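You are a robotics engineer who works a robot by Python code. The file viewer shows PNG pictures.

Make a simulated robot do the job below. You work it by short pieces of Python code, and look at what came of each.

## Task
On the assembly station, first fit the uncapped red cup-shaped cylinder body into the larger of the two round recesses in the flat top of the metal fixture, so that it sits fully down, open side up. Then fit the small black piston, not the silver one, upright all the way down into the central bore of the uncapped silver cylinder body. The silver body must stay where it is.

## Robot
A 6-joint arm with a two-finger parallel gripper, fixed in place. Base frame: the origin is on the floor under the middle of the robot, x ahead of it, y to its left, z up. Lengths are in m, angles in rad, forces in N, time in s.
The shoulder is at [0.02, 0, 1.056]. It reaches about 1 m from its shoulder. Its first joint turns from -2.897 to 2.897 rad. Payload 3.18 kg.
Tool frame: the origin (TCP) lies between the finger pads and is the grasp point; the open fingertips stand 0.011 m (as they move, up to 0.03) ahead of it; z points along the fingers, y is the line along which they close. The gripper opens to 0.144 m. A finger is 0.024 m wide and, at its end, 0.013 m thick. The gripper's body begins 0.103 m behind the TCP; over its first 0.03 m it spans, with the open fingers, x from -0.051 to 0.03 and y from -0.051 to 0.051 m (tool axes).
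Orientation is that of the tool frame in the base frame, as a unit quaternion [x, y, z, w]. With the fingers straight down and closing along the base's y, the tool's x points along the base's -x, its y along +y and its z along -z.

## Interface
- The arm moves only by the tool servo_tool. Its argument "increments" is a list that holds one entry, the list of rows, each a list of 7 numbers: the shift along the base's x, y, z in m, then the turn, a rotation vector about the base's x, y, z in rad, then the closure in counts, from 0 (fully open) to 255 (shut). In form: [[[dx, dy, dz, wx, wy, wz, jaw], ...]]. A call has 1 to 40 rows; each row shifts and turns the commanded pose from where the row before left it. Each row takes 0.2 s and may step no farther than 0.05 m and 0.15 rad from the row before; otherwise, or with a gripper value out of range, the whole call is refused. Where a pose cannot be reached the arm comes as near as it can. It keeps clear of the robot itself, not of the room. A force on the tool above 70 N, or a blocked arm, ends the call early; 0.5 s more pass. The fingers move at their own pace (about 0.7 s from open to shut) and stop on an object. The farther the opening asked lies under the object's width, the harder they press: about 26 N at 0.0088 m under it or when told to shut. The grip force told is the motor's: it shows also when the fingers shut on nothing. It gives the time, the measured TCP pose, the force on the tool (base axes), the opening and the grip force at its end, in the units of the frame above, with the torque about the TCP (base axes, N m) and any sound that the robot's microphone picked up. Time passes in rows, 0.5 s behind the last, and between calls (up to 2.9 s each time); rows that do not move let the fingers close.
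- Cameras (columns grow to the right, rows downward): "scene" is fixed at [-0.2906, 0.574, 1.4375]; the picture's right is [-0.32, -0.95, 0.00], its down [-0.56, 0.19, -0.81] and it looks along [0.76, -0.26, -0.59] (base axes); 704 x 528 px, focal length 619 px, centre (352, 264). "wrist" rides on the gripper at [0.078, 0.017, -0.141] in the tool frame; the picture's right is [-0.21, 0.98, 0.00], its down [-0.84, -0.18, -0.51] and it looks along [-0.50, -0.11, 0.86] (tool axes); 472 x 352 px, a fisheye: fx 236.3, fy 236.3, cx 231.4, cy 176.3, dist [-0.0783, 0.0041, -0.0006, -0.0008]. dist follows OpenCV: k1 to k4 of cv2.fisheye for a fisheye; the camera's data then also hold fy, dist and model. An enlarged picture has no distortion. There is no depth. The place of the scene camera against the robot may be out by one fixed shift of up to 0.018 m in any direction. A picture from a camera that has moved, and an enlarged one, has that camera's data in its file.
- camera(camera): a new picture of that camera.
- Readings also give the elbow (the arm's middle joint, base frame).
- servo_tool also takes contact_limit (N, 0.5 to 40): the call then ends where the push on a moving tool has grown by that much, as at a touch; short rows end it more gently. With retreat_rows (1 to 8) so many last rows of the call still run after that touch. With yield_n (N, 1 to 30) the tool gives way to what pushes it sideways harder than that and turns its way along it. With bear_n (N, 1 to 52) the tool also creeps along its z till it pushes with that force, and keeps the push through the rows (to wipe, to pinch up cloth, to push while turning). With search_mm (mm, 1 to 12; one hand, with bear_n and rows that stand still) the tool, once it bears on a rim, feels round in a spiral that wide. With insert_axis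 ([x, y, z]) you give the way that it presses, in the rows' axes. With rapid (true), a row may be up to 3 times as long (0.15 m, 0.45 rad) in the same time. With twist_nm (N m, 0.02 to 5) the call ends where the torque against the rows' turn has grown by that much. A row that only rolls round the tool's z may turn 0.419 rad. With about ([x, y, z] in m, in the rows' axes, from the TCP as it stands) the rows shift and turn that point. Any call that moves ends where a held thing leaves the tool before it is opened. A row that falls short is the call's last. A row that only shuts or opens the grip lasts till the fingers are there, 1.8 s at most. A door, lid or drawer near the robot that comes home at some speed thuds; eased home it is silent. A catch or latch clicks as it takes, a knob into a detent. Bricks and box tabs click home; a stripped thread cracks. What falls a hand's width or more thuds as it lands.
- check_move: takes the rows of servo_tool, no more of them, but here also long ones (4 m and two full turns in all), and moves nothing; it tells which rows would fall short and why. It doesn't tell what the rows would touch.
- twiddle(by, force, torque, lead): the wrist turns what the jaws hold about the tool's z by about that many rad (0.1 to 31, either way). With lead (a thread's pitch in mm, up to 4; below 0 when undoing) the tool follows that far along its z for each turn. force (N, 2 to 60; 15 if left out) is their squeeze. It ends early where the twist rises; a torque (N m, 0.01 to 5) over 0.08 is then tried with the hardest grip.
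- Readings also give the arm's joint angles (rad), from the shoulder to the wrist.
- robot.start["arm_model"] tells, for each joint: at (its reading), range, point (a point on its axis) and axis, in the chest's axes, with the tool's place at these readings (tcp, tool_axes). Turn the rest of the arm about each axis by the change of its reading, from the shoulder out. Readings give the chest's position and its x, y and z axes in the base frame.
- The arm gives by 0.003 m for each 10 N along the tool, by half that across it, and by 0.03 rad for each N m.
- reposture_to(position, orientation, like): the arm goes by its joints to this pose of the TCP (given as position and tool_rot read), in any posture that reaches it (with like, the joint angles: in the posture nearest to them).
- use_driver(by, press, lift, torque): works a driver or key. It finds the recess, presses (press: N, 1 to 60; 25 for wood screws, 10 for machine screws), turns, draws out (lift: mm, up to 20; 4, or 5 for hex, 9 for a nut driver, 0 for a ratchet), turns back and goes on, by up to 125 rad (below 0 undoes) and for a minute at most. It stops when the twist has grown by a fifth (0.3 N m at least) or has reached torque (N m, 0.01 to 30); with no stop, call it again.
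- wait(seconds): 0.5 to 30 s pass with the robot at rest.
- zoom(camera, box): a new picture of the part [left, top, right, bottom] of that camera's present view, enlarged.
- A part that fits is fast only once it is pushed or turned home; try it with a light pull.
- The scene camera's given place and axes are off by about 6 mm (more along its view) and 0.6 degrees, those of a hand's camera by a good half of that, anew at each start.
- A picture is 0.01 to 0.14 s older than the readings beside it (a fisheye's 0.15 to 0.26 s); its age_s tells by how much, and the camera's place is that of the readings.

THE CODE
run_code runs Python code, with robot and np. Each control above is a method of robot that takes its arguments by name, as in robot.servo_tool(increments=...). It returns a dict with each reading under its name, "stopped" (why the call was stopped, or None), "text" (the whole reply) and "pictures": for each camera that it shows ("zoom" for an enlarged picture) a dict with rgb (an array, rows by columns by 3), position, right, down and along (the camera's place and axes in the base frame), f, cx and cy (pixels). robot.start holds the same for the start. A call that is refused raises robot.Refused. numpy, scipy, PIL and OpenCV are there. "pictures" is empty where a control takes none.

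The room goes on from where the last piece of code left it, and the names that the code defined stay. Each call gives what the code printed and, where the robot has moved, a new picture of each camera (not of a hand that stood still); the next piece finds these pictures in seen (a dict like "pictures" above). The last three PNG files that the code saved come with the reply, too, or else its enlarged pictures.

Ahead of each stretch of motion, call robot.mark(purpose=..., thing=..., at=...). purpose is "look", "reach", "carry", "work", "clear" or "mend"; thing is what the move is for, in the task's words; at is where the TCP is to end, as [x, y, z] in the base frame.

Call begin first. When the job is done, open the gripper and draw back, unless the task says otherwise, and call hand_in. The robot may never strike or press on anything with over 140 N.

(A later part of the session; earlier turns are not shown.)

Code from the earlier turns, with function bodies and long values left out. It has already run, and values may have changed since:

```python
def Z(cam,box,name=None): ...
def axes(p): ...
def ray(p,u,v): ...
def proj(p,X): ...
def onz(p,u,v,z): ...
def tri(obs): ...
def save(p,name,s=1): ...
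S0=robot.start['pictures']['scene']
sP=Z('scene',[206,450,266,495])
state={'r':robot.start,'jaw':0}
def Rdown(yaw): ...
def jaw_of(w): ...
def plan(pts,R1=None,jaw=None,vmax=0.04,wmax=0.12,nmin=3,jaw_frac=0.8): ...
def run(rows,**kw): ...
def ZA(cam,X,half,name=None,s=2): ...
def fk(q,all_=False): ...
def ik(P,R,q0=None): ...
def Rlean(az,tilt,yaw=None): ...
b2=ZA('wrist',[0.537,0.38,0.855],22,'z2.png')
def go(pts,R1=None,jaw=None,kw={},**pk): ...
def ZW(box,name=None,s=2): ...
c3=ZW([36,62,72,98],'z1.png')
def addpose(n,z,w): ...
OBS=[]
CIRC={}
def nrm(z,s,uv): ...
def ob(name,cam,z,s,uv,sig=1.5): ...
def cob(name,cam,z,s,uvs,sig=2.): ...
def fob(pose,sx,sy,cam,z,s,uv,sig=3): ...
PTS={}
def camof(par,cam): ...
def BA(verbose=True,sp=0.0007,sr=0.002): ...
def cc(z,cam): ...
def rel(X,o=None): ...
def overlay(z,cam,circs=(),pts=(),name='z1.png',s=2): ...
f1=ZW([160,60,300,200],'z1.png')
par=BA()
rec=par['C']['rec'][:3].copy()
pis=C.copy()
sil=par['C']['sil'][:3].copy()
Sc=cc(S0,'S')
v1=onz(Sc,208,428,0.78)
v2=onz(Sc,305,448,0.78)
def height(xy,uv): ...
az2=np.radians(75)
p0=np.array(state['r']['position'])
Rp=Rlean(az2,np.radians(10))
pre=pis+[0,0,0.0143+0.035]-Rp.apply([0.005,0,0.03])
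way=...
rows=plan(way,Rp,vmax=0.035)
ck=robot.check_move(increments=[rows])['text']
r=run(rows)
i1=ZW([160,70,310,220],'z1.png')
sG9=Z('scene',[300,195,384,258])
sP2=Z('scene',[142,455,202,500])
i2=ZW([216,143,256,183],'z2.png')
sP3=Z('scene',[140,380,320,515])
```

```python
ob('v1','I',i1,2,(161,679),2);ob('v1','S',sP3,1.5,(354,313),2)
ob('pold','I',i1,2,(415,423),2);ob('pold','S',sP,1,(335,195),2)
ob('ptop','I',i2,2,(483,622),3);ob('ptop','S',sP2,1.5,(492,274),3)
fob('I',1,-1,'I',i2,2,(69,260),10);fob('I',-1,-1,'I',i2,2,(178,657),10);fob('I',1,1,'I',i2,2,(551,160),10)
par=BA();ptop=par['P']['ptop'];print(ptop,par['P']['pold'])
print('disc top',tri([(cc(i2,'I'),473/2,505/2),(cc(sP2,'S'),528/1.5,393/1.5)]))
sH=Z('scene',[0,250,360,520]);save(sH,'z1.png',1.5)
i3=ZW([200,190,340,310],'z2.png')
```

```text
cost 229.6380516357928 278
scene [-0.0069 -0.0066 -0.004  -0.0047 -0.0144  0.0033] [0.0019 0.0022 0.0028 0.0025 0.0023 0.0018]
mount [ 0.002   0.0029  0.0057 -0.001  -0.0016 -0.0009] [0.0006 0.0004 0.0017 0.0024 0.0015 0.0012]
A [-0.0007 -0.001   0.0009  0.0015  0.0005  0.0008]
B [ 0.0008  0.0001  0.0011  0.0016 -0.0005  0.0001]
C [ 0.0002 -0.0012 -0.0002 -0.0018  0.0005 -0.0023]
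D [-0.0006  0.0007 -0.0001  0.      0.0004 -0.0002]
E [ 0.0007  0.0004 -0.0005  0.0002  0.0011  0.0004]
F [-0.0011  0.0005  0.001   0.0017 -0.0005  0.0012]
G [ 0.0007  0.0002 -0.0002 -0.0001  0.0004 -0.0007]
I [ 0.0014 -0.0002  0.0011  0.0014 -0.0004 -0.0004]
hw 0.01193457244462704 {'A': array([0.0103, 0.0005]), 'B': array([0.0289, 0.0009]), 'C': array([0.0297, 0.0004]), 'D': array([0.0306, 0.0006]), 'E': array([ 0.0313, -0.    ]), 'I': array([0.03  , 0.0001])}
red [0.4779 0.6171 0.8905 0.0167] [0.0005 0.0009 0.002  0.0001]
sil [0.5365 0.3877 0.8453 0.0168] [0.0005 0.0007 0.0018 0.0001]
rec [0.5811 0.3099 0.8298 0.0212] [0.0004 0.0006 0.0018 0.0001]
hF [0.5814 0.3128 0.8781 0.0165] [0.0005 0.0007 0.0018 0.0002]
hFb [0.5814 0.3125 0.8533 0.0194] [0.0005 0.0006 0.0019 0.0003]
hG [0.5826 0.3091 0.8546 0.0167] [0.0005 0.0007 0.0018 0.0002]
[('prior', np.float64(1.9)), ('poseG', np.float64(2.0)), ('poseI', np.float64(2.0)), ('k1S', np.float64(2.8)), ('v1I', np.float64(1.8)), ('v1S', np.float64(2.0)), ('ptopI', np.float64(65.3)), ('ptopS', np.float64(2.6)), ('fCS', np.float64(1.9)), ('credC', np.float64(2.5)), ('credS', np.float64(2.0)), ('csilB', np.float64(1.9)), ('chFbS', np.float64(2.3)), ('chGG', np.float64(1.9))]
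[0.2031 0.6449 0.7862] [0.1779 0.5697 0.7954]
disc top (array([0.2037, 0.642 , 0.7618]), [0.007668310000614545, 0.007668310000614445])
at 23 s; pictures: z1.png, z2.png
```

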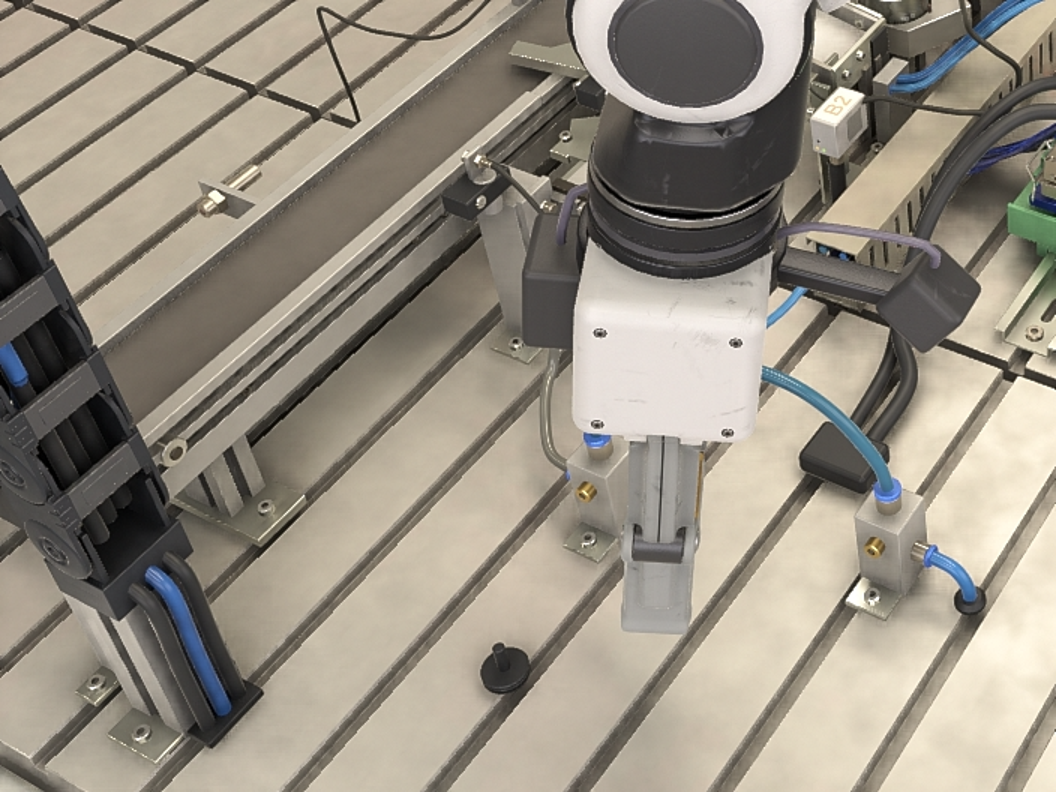

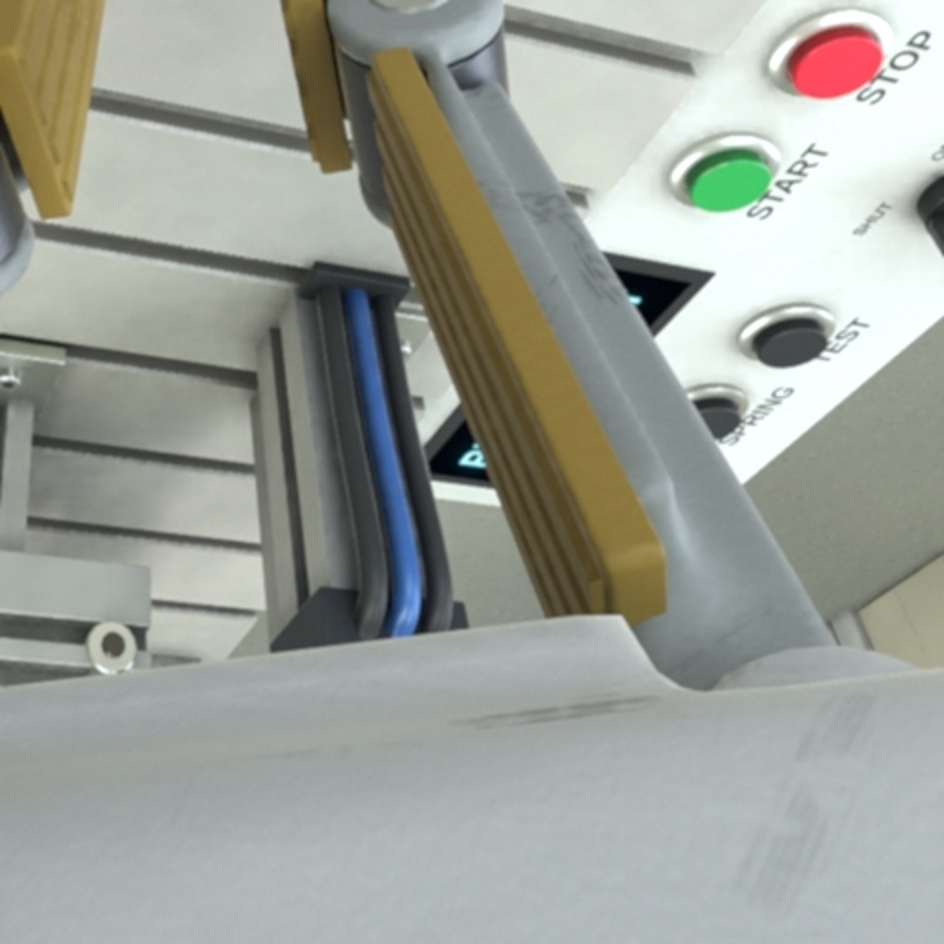

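```python
OBS[:]=[o for o in OBS if o[0]!='ptop'];PTS.pop('ptop')
r=robot.wait(seconds=1.0);print(r['text']);state['r']=r
sP2=Z('scene',[142,455,202,500]);save(sP2,'z1.png',1.5)
i2=ZW([216,143,256,183],'z2.png')
save(robot.camera(camera='scene')['pictures']['scene'],'z3.png')
```

```text
clock: 23.7
position: [0.1764, 0.5701, 0.8635]
tool_rot: [-0.607, 0.79, 0.055, 0.068]
ft_force: [-0.6, 0.4, 0.0]
mean force: [0.18, 0.05, 0.12]
moment: [0.0, -0.02, -0.05]
grip_width: 0.0249
grip_force: 0.0
joint angles: [-1.299, 0.689, 0.0, 1.663, 0.009, 0.616, -0.019]
elbow: [0.0941, 0.2685, 1.3353]
chest position: [0.0008, 0.0004, 1.0561]
chest axes: [[1.0, 0.0, 0.0], [0.0, 1.0, 0.0], [0.0, 0.0, 1.0]]
at 24 s; pictures: scene, wrist, z1.png, z2.png, z3.png
```

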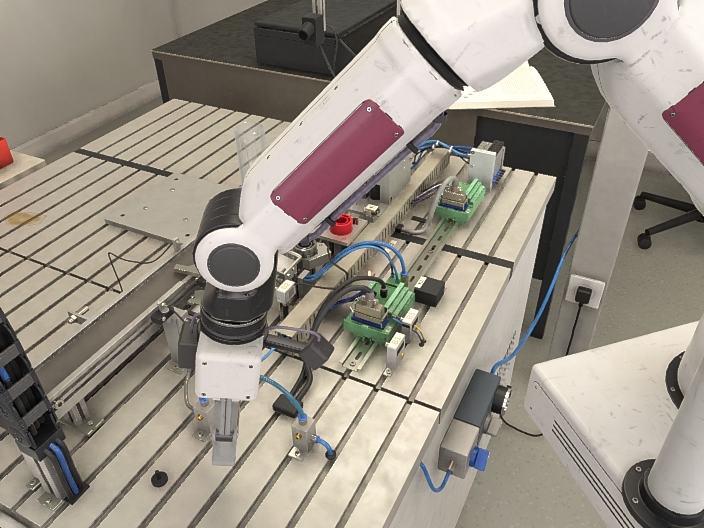

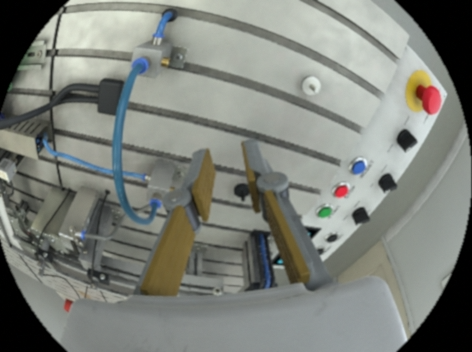

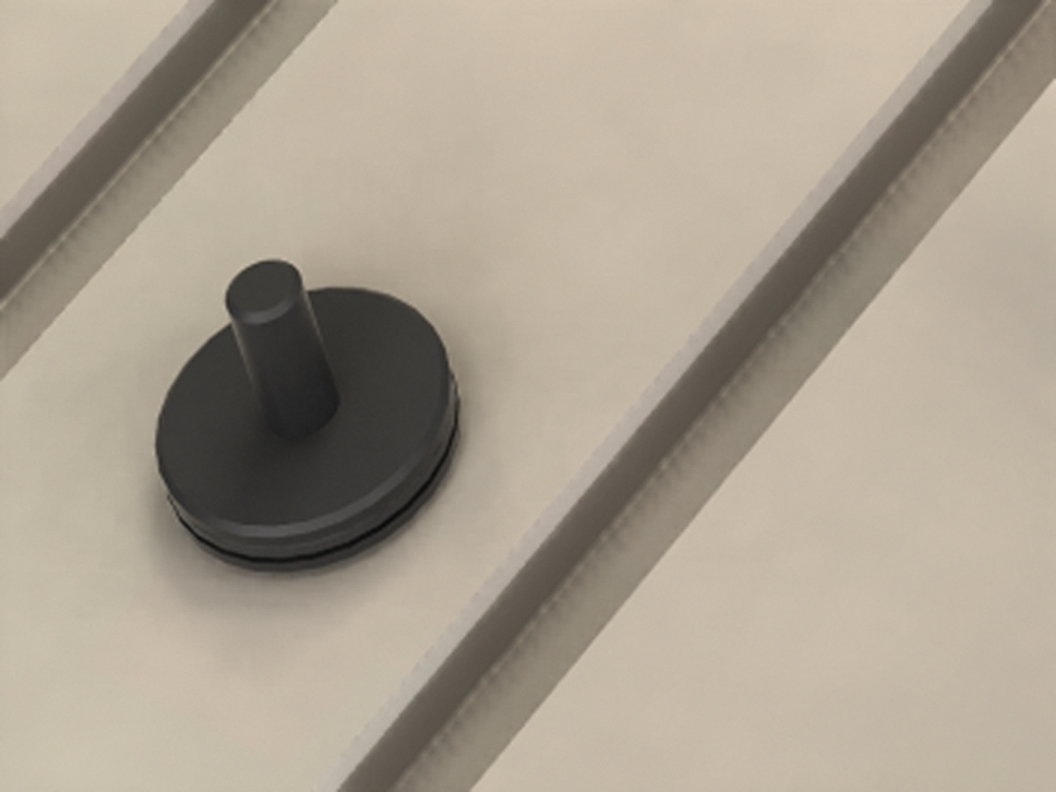

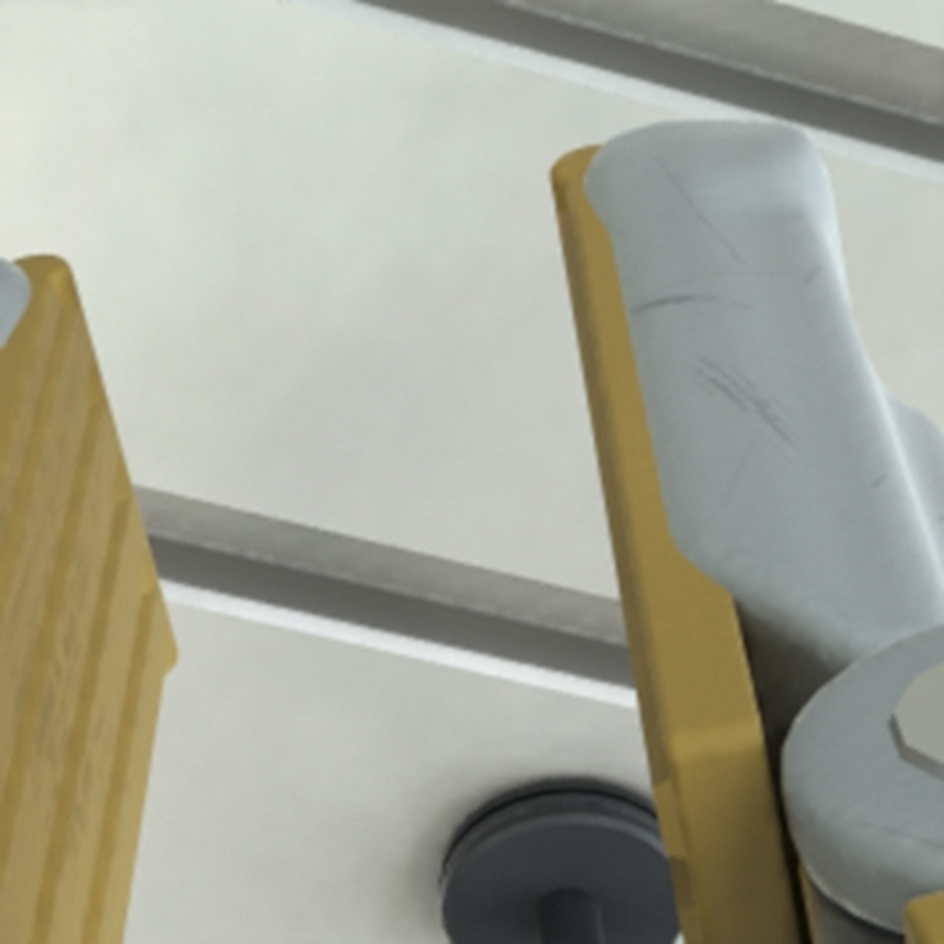

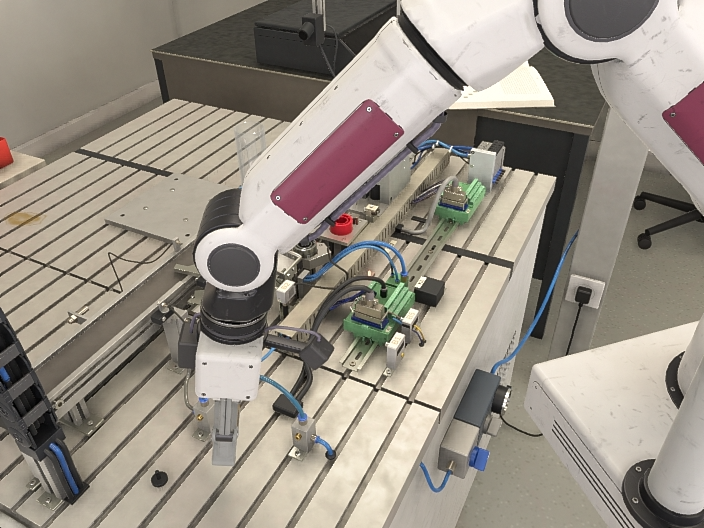

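```python
i4=ZW([221,172,261,212],'z1.png')
Sc=cc(sH,'S')
print('chain foot',tri([(Sc,263/1.5,692/1.5),(cc(i3,'I'),314/2,264/2)]),tri([(Sc,213/1.5,745/1.5),(cc(i3,'I'),409/2,280/2)]))
print('blue top',tri([(Sc,150/1.5,574/1.5),(cc(i3,'I'),402/2,632/2)]))
sC=Z('scene',[0,290,160,410]);save(sC,'z2.png',1.5)
```

```text
chain foot (array([0.2204, 0.7405, 0.779 ]), [0.0018272865716541017, 0.001827286571653911]) (array([0.2002, 0.7588, 0.7801]), [0.001630465191935498, 0.0016304651919354547])
blue top (array([0.2174, 0.7583, 0.868 ]), [0.0019280717499672857, 0.0019280717499672317])
at 24 s; pictures: z1.png, z2.png
```

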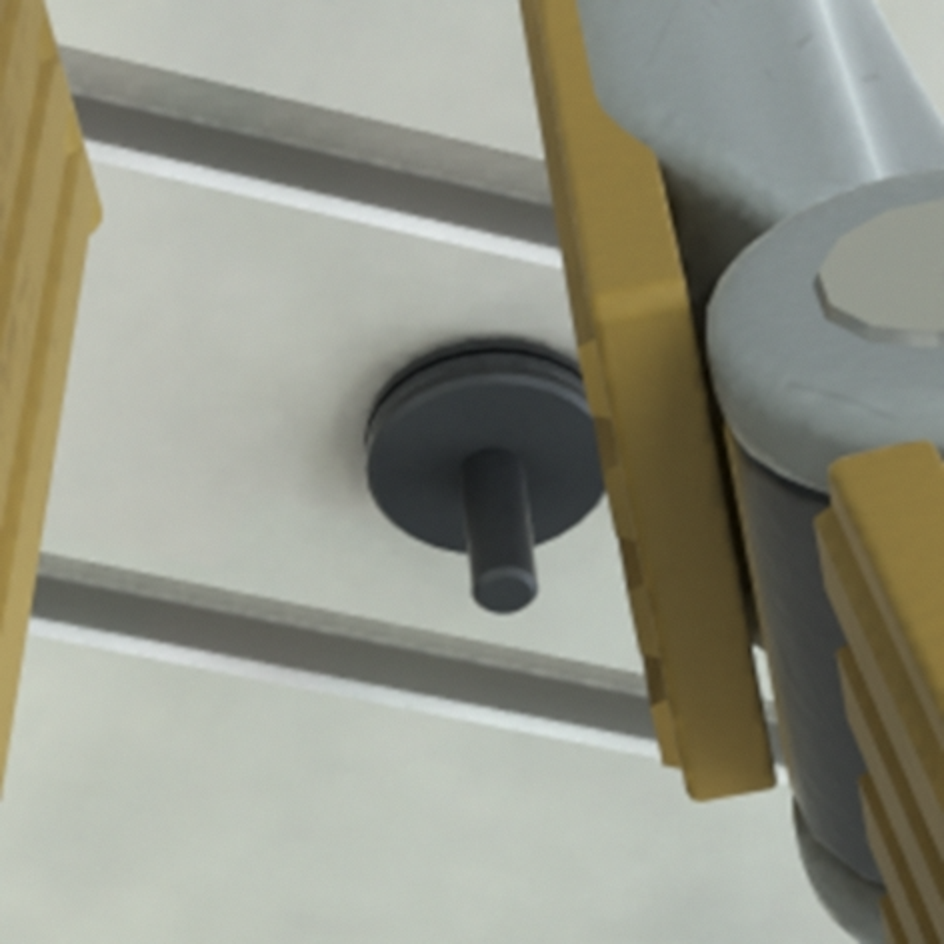

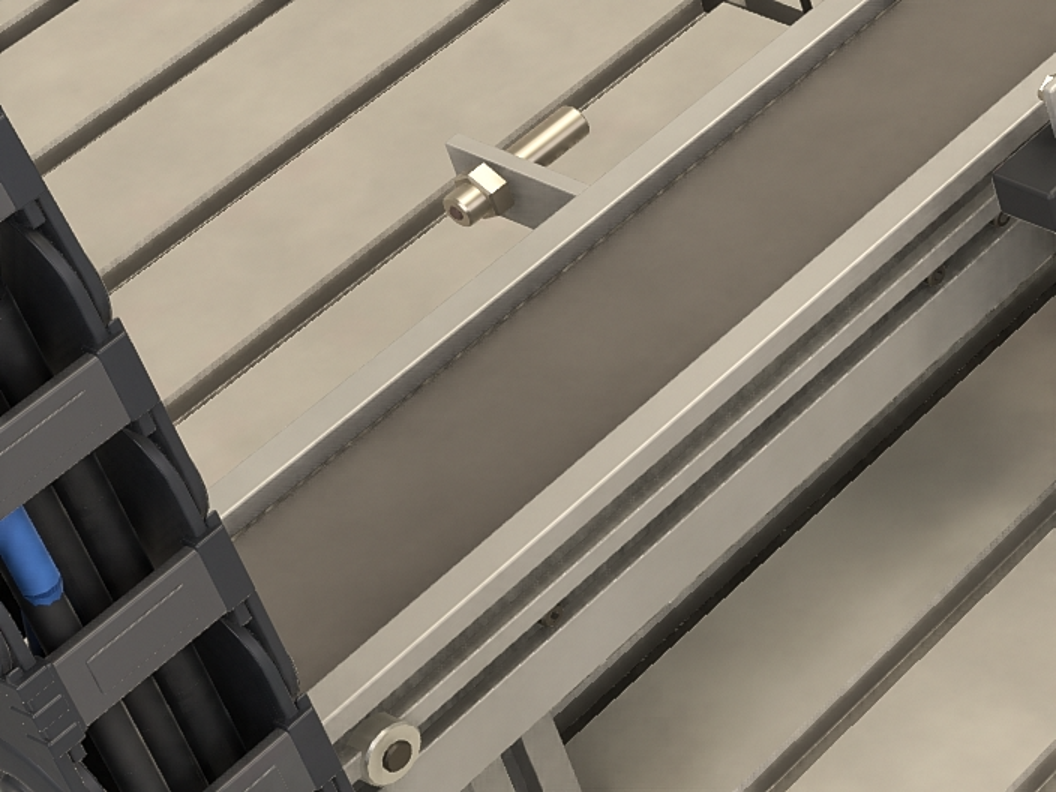

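```python
ob('ptop','I',i4,2,(504,594),3);ob('ptop','S',sP2,1.5,(264,288),3)
par=BA();ptop=par['P']['ptop'];print(ptop,par['P']['pold'])
print('disc top',tri([(cc(i4,'I'),492/2,470/2),(cc(sP2,'S'),302/1.5,406/1.5)]))
p,R=par['T']['I'];Sc=cc(sH,'S')
def ontool(Sc,u,v,y):
    d=ray(Sc,u,v)@R;o=(Sc['position']-p)@R;return o+d*(y-o[1])/d[1]
for y in (0.02,-0.02): print('far box',ontool(Sc,525/1.5,340/1.5,y),ontool(Sc,523/1.5,280/1.5,y))
print('cam box',ontool(Sc,922/1.5,350/1.5,0.032),ontool(Sc,980/1.5,295/1.5,0.032))
g=ptop-[0,0,0.0065]-Rp.apply([0.005,0,0.029])
for n,X in dict(chain=[0.235,0.745,0.90],chain2=[0.235,0.745,0.95],chain3=[0.2,0.765,0.95],valve1=[0.2614,0.5931,0.85],hose=[0.226,0.537,0.90],hose2=[0.25,0.575,0.88]).items(): print(n,Rp.inv().apply(np.array(X)-g))
print(g,ik(g,Rp),ik(g+[0,0,0.08],Rp))
```

```text
cost 92.53866960174543 278
scene [-0.0031 -0.007  -0.0014 -0.0075 -0.0135  0.0038] [0.0017 0.0021 0.0028 0.0024 0.0022 0.0018]
mount [ 0.001   0.0027  0.0044  0.0023 -0.0015 -0.0009] [0.0005 0.0004 0.0016 0.0024 0.0015 0.0012]
A [-0.0005 -0.0007  0.0009  0.0016  0.0003  0.001 ]
B [ 0.001   0.      0.0011  0.0014 -0.0007 -0.0002]
C [ 0.0006 -0.0016 -0.0001 -0.0014  0.0002 -0.0029]
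D [-0.0007  0.0005  0.0002  0.      0.0004 -0.0003]
E [ 0.0007  0.0004 -0.0004  0.0002  0.0011  0.0004]
F [-0.0012  0.0004  0.0009  0.0019 -0.0003  0.001 ]
G [ 0.0006  0.0001 -0.0003 -0.      0.0005 -0.0008]
I [0.0009 0.0001 0.0006 0.0004 0.     0.001 ]
hw 0.011836620847255739 {'A': array([0.0092, 0.0004]), 'B': array([0.0272, 0.0008]), 'C': array([0.0276, 0.0003]), 'D': array([0.0286, 0.0005]), 'E': array([ 0.0293, -0.0001]), 'I': array([0.028 , 0.0001])}
red [0.4776 0.6161 0.8928 0.0166] [0.0005 0.0008 0.0019 0.0001]
sil [0.5366 0.3872 0.8468 0.0168] [0.0005 0.0007 0.0018 0.0001]
rec [0.581  0.3096 0.8312 0.0211] [0.0004 0.0006 0.0018 0.0001]
hF [0.5813 0.3125 0.8794 0.0165] [0.0005 0.0006 0.0018 0.0002]
hFb [0.5814 0.3122 0.8548 0.0194] [0.0005 0.0006 0.0018 0.0003]
hG [0.5825 0.3087 0.856  0.0166] [0.0005 0.0007 0.0018 0.0002]
[('poseC', np.float64(2.2)), ('poseG', np.float64(1.9)), ('k1S', np.float64(2.6)), ('credC', np.float64(2.7)), ('credS', np.float64(2.3)), ('csilB', np.float64(1.9)), ('chFbS', np.float64(2.4)), ('chGG', np.float64(2.0))]
[0.2011 0.6581 0.7989] [0.1772 0.569  0.8   ]
disc top (array([0.201 , 0.6582, 0.7854]), [0.00010545829743447793, 0.00010545829743444181])
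far box [-0.0492  0.02   -0.1238] [-0.0498  0.02   -0.1516]
far box [-0.0559 -0.02   -0.0818] [-0.0565 -0.02   -0.112 ]
cam box [ 0.0816  0.032  -0.1453] [ 0.0971  0.032  -0.1724]
chain [-0.105  -0.0103 -0.0609]
chain2 [-0.1137 -0.0103 -0.1101]
chain3 [-0.1238  0.0287 -0.1083]
valve1 [ 0.0415 -0.0751 -0.0359]
hose [ 0.0952 -0.0554 -0.0962]
hose2 [ 0.0564 -0.0688 -0.069 ]
[0.201  0.658  0.8218] (array([-1.303 ,  0.9511,  0.    ,  1.2577,  0.0015,  0.7584, -0.007 ]), np.float64(9.046973785478144e-11)) (array([-1.303 ,  0.8481,  0.    ,  1.2103,  0.0013,  0.9087, -0.0068]), np.float64(1.4967457863440766e-09))
at 24 s; pictures: none, as the robot has not moved
```

```python
g=ptop-[0,0,0.0062]-Rp.apply([0.005,0,0.0275])
corr=np.array(state['r']['position'])-par['T']['I'][0]
robot.mark(purpose='reach',thing='small black piston',at=g.tolist())
r=go([g+corr+[-0.004,-0.015,0.032],g+corr+[0,0,0.012],g+corr],Rp,jaw_of(0.018),vmax=0.02)
j1=ZW([195,120,275,200],'z1.png')
sP4=Z('scene',[125,445,197,499]);save(sP4,'z2.png',1.5)
```

```text
8 rows; every row is in reach
clock: 25.8
position: [0.2003, 0.6577, 0.8206]
tool_rot: [-0.607, 0.79, 0.056, 0.068]
ft_force: [0.6, -0.6, -0.5]
moment: [-0.04, -0.02, 0.01]
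grip_width: 0.0174
grip_force: 0.0
joint angles: [-1.302, 0.953, 0.0, 1.258, 0.007, 0.754, -0.014]
elbow: [0.1091, 0.3311, 1.2496]
joints allow a turn about the tool's z of: [2.967, -2.967]
chest position: [0.0008, 0.0004, 1.0561]
chest axes: [[1.0, 0.0, 0.0], [0.0, 1.0, 0.0], [0.0, 0.0, 1.0]]
at 26 s; pictures: scene, wrist, z1.png, z2.png
```

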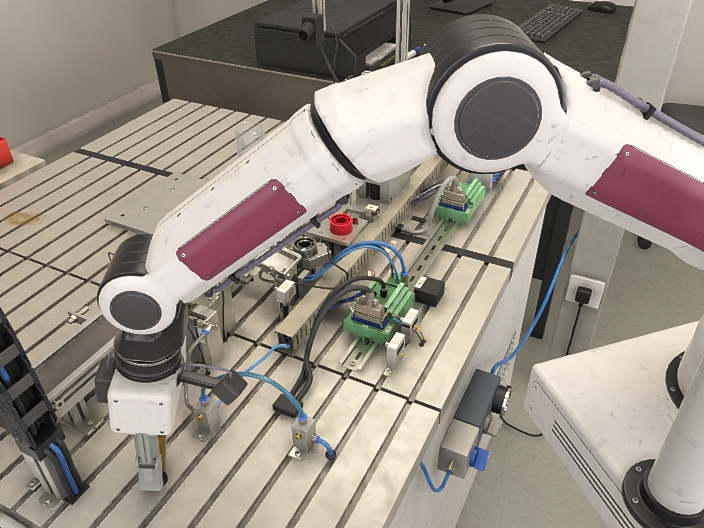

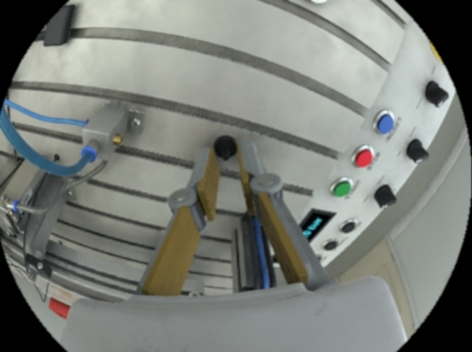

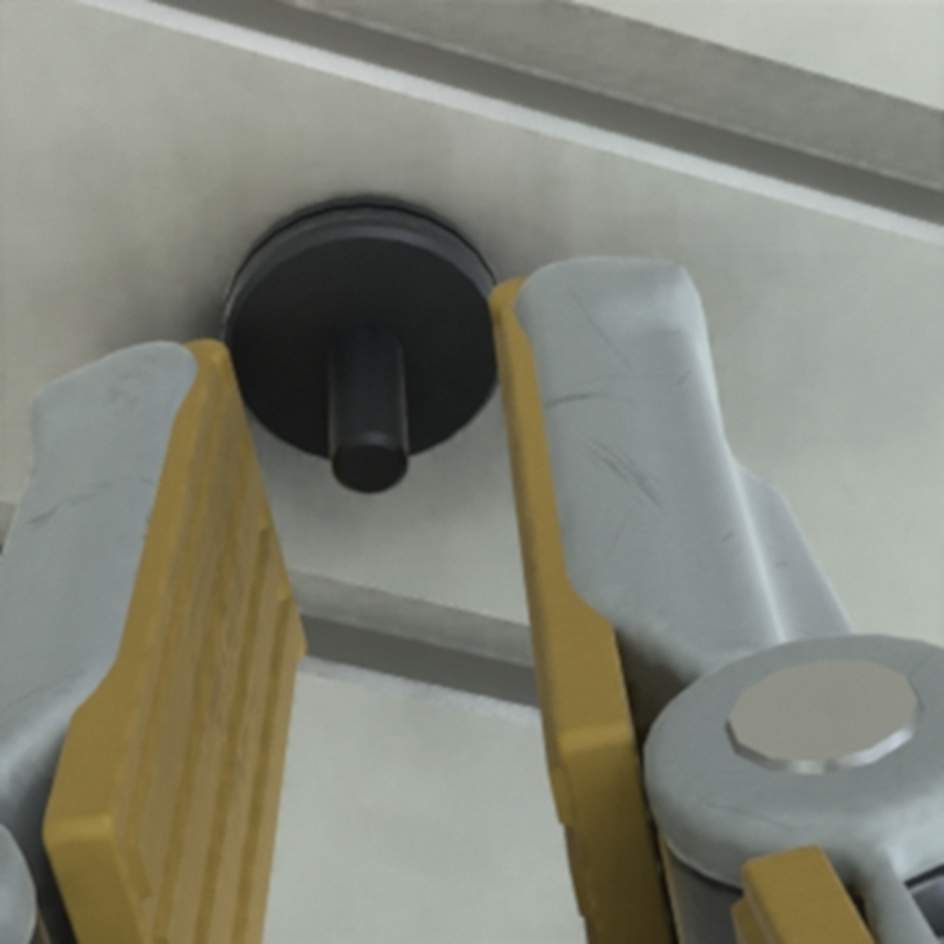

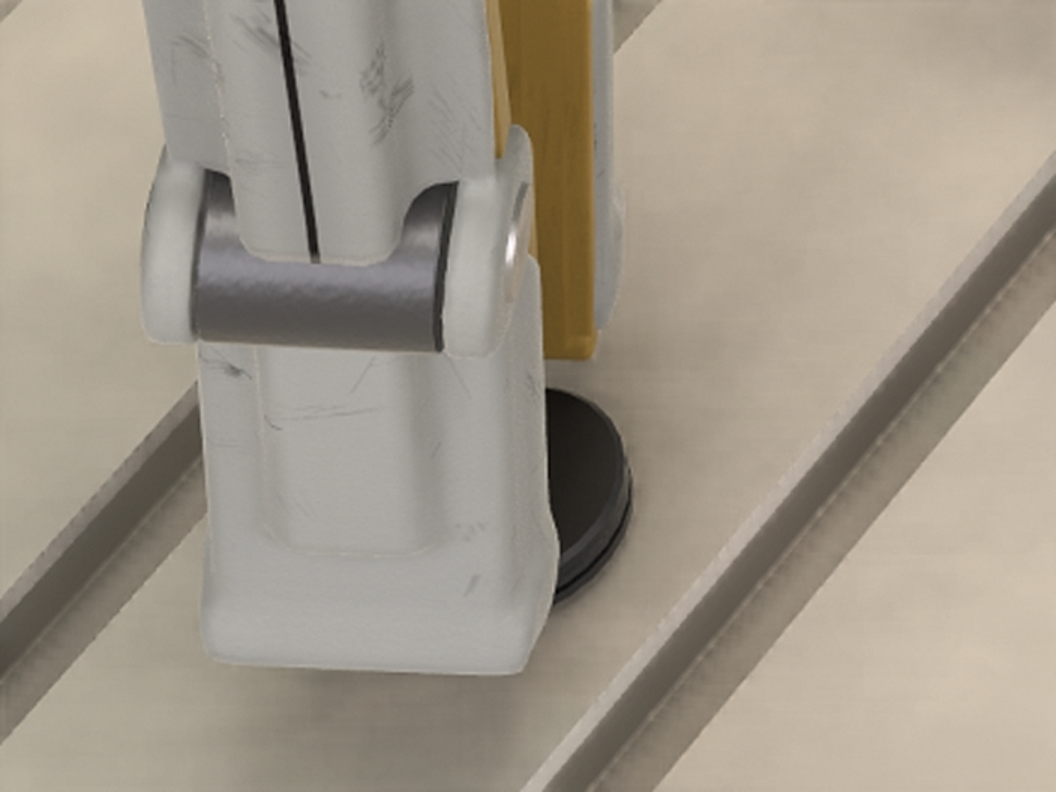

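```python
addpose('J',j1,0.0174)
ob('ptop','J',j1,2,(370,468),3)
ob('pdisc','J',j1,2,(365,347),4);ob('pdisc','I',i4,2,(492,470),4);ob('pdisc','S',sP2,1.5,(302,406),4)
fob('J',1,-1,'J',j1,2,(226,340),4);fob('J',-1,-1,'J',j1,2,(307,650),4);fob('J',1,1,'J',j1,2,(490,285),4);fob('J',1,-1,'S',sP4,1.5,(594,358),4)
par=BA(False);p,R=par['T']['J'];print(par['F'],(par['P']['ptop']-p)@R,(par['P']['pdisc']-p)@R,par['P']['ptop'],par['P']['pdisc'])
```

```text
{'A': array([0.0087, 0.0004]), 'B': array([0.0266, 0.0007]), 'C': array([0.027 , 0.0002]), 'D': array([0.0279, 0.0004]), 'E': array([ 0.0283, -0.0001]), 'I': array([0.0273, 0.0001]), 'J': array([0.0274, 0.0002])} [ 0.0039 -0.0009  0.0208] [ 0.0063 -0.0009  0.0342] [0.2008 0.6577 0.7998] [0.2007 0.6576 0.7862]
at 26 s; pictures: none, as the robot has not moved
```

```python
d=R@[0,-0.0008,0]
robot.mark(purpose='reach',thing='small black piston',at=(np.array(state['r']['position'])+d).tolist())
r=run([[d[0],d[1],0,0,0,0,round(jaw_of(0.013))],[0,0,0,0,0,0,255]])
k1=ZW([195,120,275,200],'z1.png')
sP5=Z('scene',[125,445,197,499]);save(sP5,'z2.png',1.5)
sS=Z('scene',[284,230,332,266]);save(sS,'z3.png',1.5)
```

```text
clock: 27.0
position: [0.1998, 0.6581, 0.8204]
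tool_rot: [-0.607, 0.79, 0.051, 0.071]
ft_force: [-0.9, 1.1, 0.2]
moment: [-0.01, 0.02, -0.01]
grip_width: 0.0048
grip_force: 24.0
joint angles: [-1.304, 0.955, 0.0, 1.258, -0.007, 0.752, -0.003]
elbow: [0.1112, 0.331, 1.2538]
joints allow a turn about the tool's z of: [2.967, -2.967]
chest position: [0.0008, 0.0004, 1.0561]
chest axes: [[1.0, 0.0, 0.0], [0.0, 1.0, 0.0], [0.0, 0.0, 1.0]]
at 27 s; pictures: scene, wrist, z1.png, z2.png, z3.png
```

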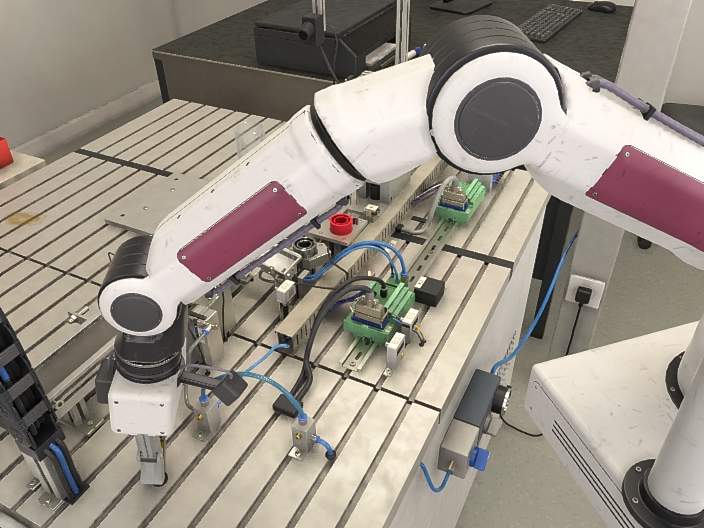

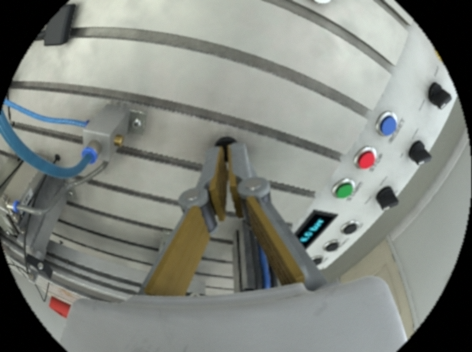

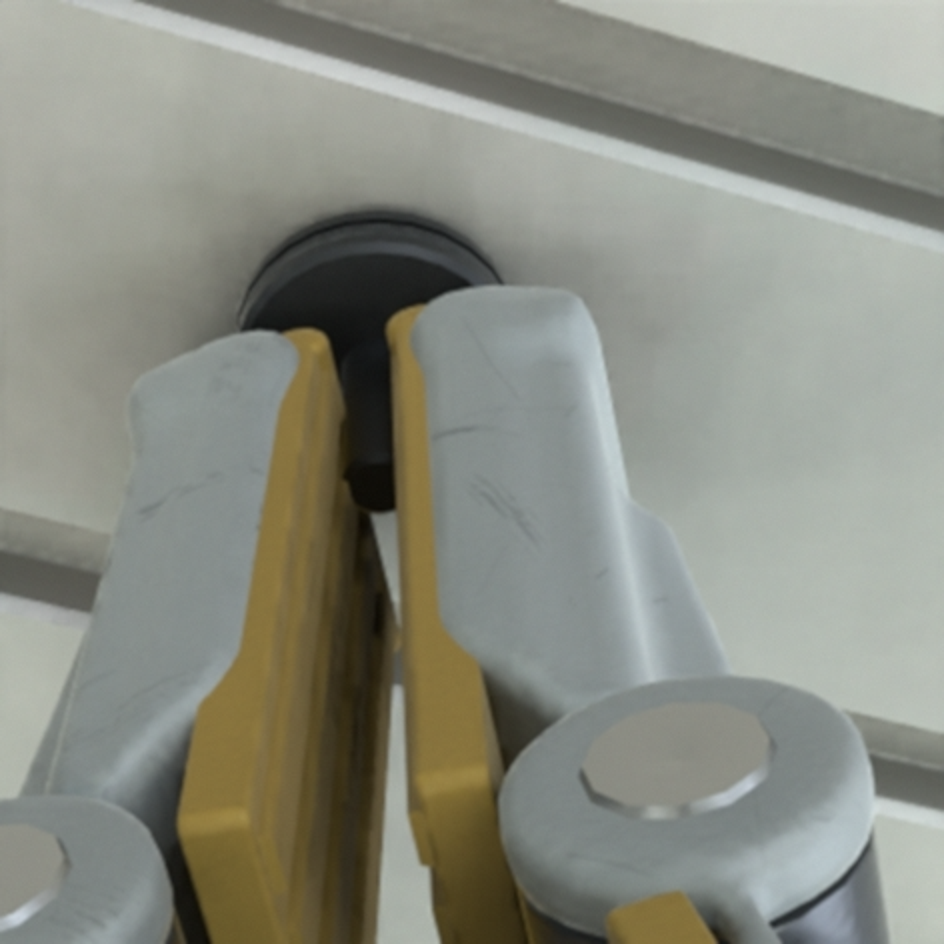

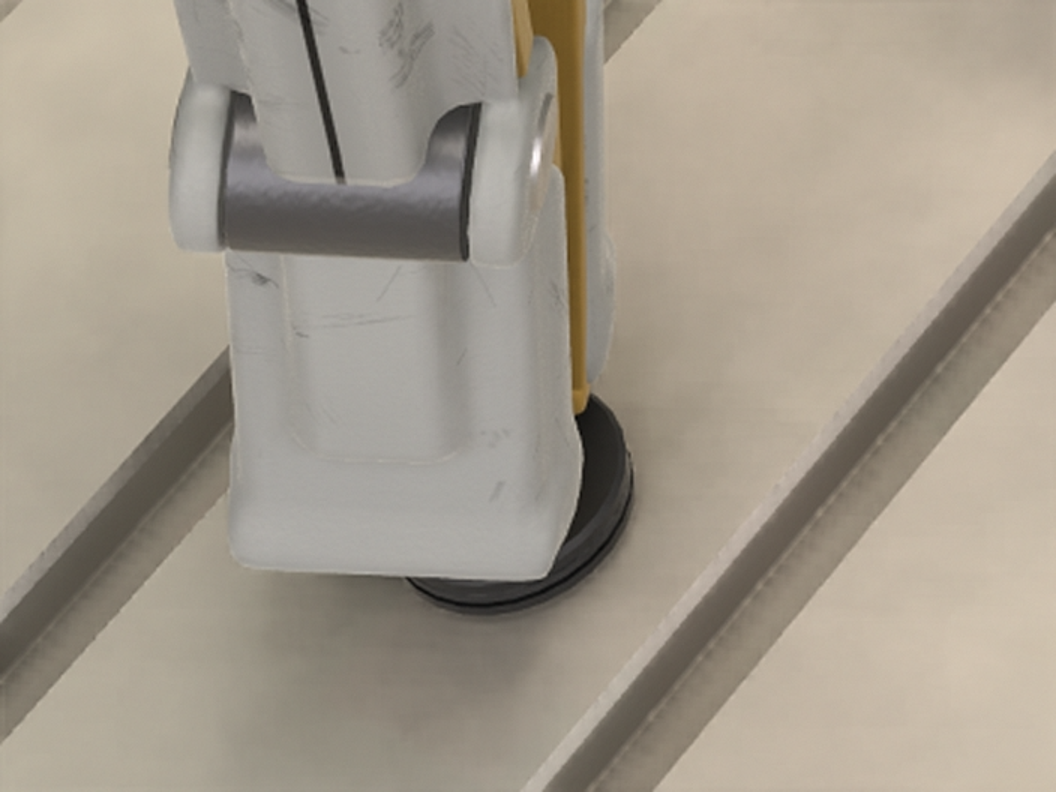

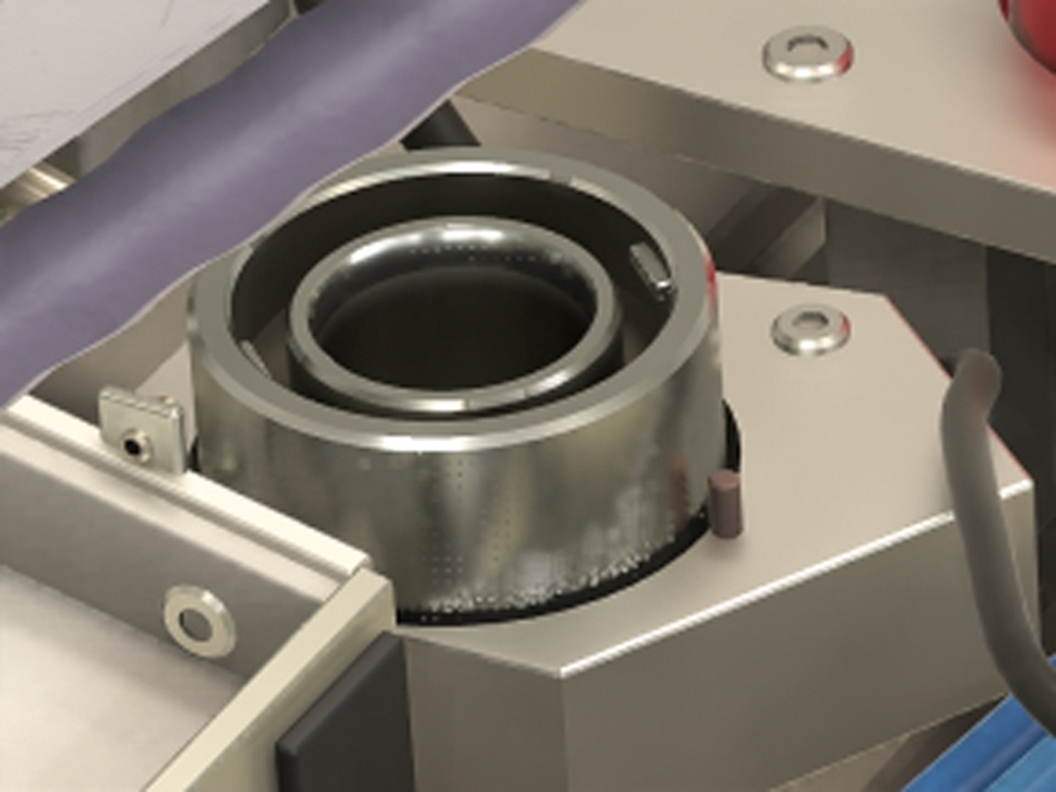

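```python
cob('sil','S',sS,1.5,[(229,310),(678,290),(460,172),(450,421),(320,202),(600,202),(300,390),(610,384)],3)
CIRC['ring']=[0.5365,0.387,0.846,0.0123]
cob('ring','S',sS,1.5,[(287,318),(622,310),(456,215),(452,413),(350,240),(560,237)],3)
cob('ring','B',b2,2,[(297,520),(553,445),(470,362),(380,604),(500,548),(350,414)],3)
cob('ring','C',c3,2,[(398,460),(693,603),(455,417),(640,649),(500,599),(590,466)],3)
ob('s6','S',sS,1.5,(811,322),3);ob('s2','S',sS,1.5,(807,46),3)
ob('bpin','S',sS,1.5,(725,479),3);ob('bpin','B',b2,2,(174,420),4);ob('bpin','C',c3,2,(371,286),4);ob('bpin','F',f1,2,(895,634),3)
par=BA();sil=par['C']['sil'][:3].copy()
off2=par['T']['J'][0]+[0.0008,0,0]-(par['P']['pdisc']-[0,0,0.005]);print(off2)
p0=np.array(state['r']['position']);hov=sil+off2+[0,0,0.009]
way=[p0+[0,-0.002,0.03],[0.203,0.638,0.905],[0.245,0.592,0.945],[0.37,0.49,0.95],[0.505,0.40,0.925],hov+[-0.003,0.002,0.014],hov]
rows=plan(way,Rp,vmax=0.03);print(np.cumsum(np.array(rows)[:,:3],0)+p0-off2)
print(robot.check_move(increments=[rows])['text'])
print([ik(P,Rp)[0][5].round(3) for P in np.cumsum(np.array(rows)[:,:3],0)+p0])
```

```text
cost 108.39903243613281 327
scene [-0.0024 -0.0063 -0.0011 -0.0071 -0.0123  0.0032] [0.0014 0.0019 0.0027 0.0023 0.002  0.0017]
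mount [ 0.0009  0.0027  0.0036  0.0023 -0.0018 -0.0012] [0.0005 0.0003 0.0015 0.0021 0.0014 0.0012]
A [-0.0005 -0.0007  0.0009  0.0019  0.0002  0.0009]
B [ 0.0011 -0.0001  0.0009  0.0011 -0.0008 -0.0003]
C [ 0.0006 -0.0017 -0.0001 -0.0018  0.0002 -0.0029]
D [-0.0008  0.0004  0.0002 -0.0001  0.0005 -0.0003]
E [ 0.0006  0.0004 -0.0005  0.0002  0.0011  0.0004]
F [-0.0012  0.0004  0.0011  0.002  -0.0002  0.001 ]
G [ 0.0007  0.0001 -0.0002  0.      0.0006 -0.0008]
I [0.0008 0.0001 0.0005 0.0003 0.0001 0.0011]
J [-0.0002  0.0003  0.0004 -0.0009 -0.0012  0.0008]
hw 0.0119836423762627 {'A': array([0.0079, 0.0004]), 'B': array([0.0261, 0.0007]), 'C': array([0.0266, 0.0002]), 'D': array([0.0275, 0.0004]), 'E': array([ 0.0279, -0.0002]), 'I': array([0.0268, 0.    ]), 'J': array([0.0269, 0.0002])}
red [0.4774 0.6157 0.8937 0.0166] [0.0005 0.0006 0.0017 0.0001]
sil [0.5366 0.3867 0.8478 0.0168] [0.0004 0.0005 0.0016 0.0001]
rec [0.5809 0.3093 0.8322 0.0211] [0.0004 0.0005 0.0016 0.0001]
hF [0.5812 0.3122 0.8804 0.0164] [0.0005 0.0006 0.0016 0.0002]
hFb [0.5813 0.3119 0.8557 0.0194] [0.0005 0.0005 0.0016 0.0003]
hG [0.5825 0.3084 0.8569 0.0166] [0.0005 0.0006 0.0016 0.0002]
ring [0.5368 0.3867 0.8463 0.0126] [0.0004 0.0005 0.0016 0.0001]
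[('poseC', np.float64(2.5)), ('poseE', np.float64(1.9)), ('poseG', np.float64(1.9)), ('k1S', np.float64(2.7)), ('fCS', np.float64(2.0)), ('credC', np.float64(2.7)), ('credS', np.float64(2.3)), ('chFbS', np.float64(2.3)), ('chGG', np.float64(2.0)), ('csilS', np.float64(2.0)), ('cringS', np.float64(1.9))]
[0.0001 0.0005 0.0393]
[[0.1997 0.6573 0.7911]
 [0.1997 0.6556 0.8108]
 [0.2006 0.6485 0.8411]
 [0.2031 0.6368 0.8668]
 [0.2152 0.6202 0.8879]
 [0.236  0.5999 0.9032]
 [0.2561 0.5808 0.9068]
 [0.2777 0.5617 0.9083]
 [0.3008 0.5425 0.9094]
 [0.3249 0.5234 0.9102]
 [0.3493 0.5048 0.9106]
 [0.3733 0.4869 0.9107]
 [0.3973 0.469  0.9093]
 [0.4216 0.451  0.9061]
 [0.4462 0.4336 0.9014]
 [0.4709 0.4176 0.8954]
 [0.4957 0.4039 0.8884]
 [0.5231 0.3927 0.8791]
 [0.5349 0.3879 0.8673]
 [0.5366 0.3867 0.8568]]
every row is in reach
[np.float64(0.772), np.float64(0.802), np.float64(0.841), np.float64(0.865), np.float64(0.88), np.float64(0.885), np.float64(0.871), np.float64(0.858), np.float64(0.849), np.float64(0.844), np.float64(0.844), np.float64(0.848), np.float64(0.851), np.float64(0.854), np.float64(0.859), np.float64(0.867), np.float64(0.879), np.float64(0.899), np.float64(0.893), np.float64(0.874)]
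at 27 s; pictures: scene, wrist
```

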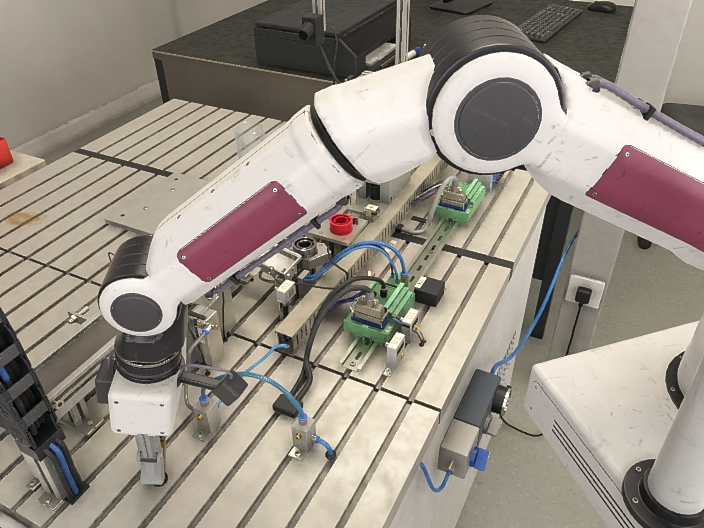

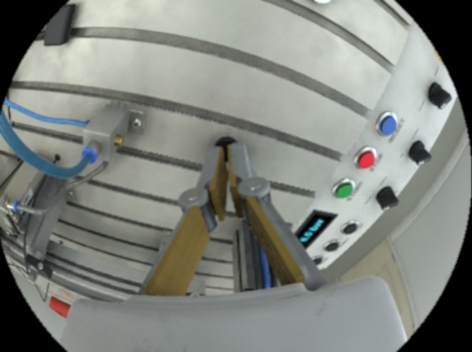

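```python
hov=sil+off2+[0,0,0.006]
way=[p0+[0,-0.002,0.03],[0.203,0.638,0.91],[0.245,0.592,0.957],[0.37,0.49,0.958],[0.512,0.398,0.932],hov+[0,0,0.02],hov]
robot.mark(purpose='carry',thing='small black piston',at=(sil+off2-[0,0,0.0105]).tolist())
r=go(way,Rp,vmax=0.028)
m1=ZW([185,100,275,190],'z1.png')
sS2=Z('scene',[280,221,336,263]);save(sS2,'z2.png',1.5)
m2=ZW([130,50,310,210],'z3.png')
```

```text
22 rows; every row is in reach
clock: 31.9
position: [0.5407, 0.3878, 0.8934]
tool_rot: [-0.608, 0.79, 0.053, 0.067]
ft_force: [0.6, -0.1, -0.5]
moment: [-0.02, 0.02, 0.0]
grip_width: 0.0048
grip_force: 24.0
joint angles: [-0.593, 0.801, 0.0, 1.333, 0.148, 0.883, -0.805]
elbow: [0.2752, 0.1746, 1.3008]
joints allow a turn about the tool's z of: [3.665, -2.094]
chest position: [0.0008, 0.0004, 1.0561]
chest axes: [[1.0, 0.0, 0.0], [0.0, 1.0, 0.0], [0.0, 0.0, 1.0]]
at 32 s; pictures: scene, wrist, z1.png, z2.png, z3.png
```

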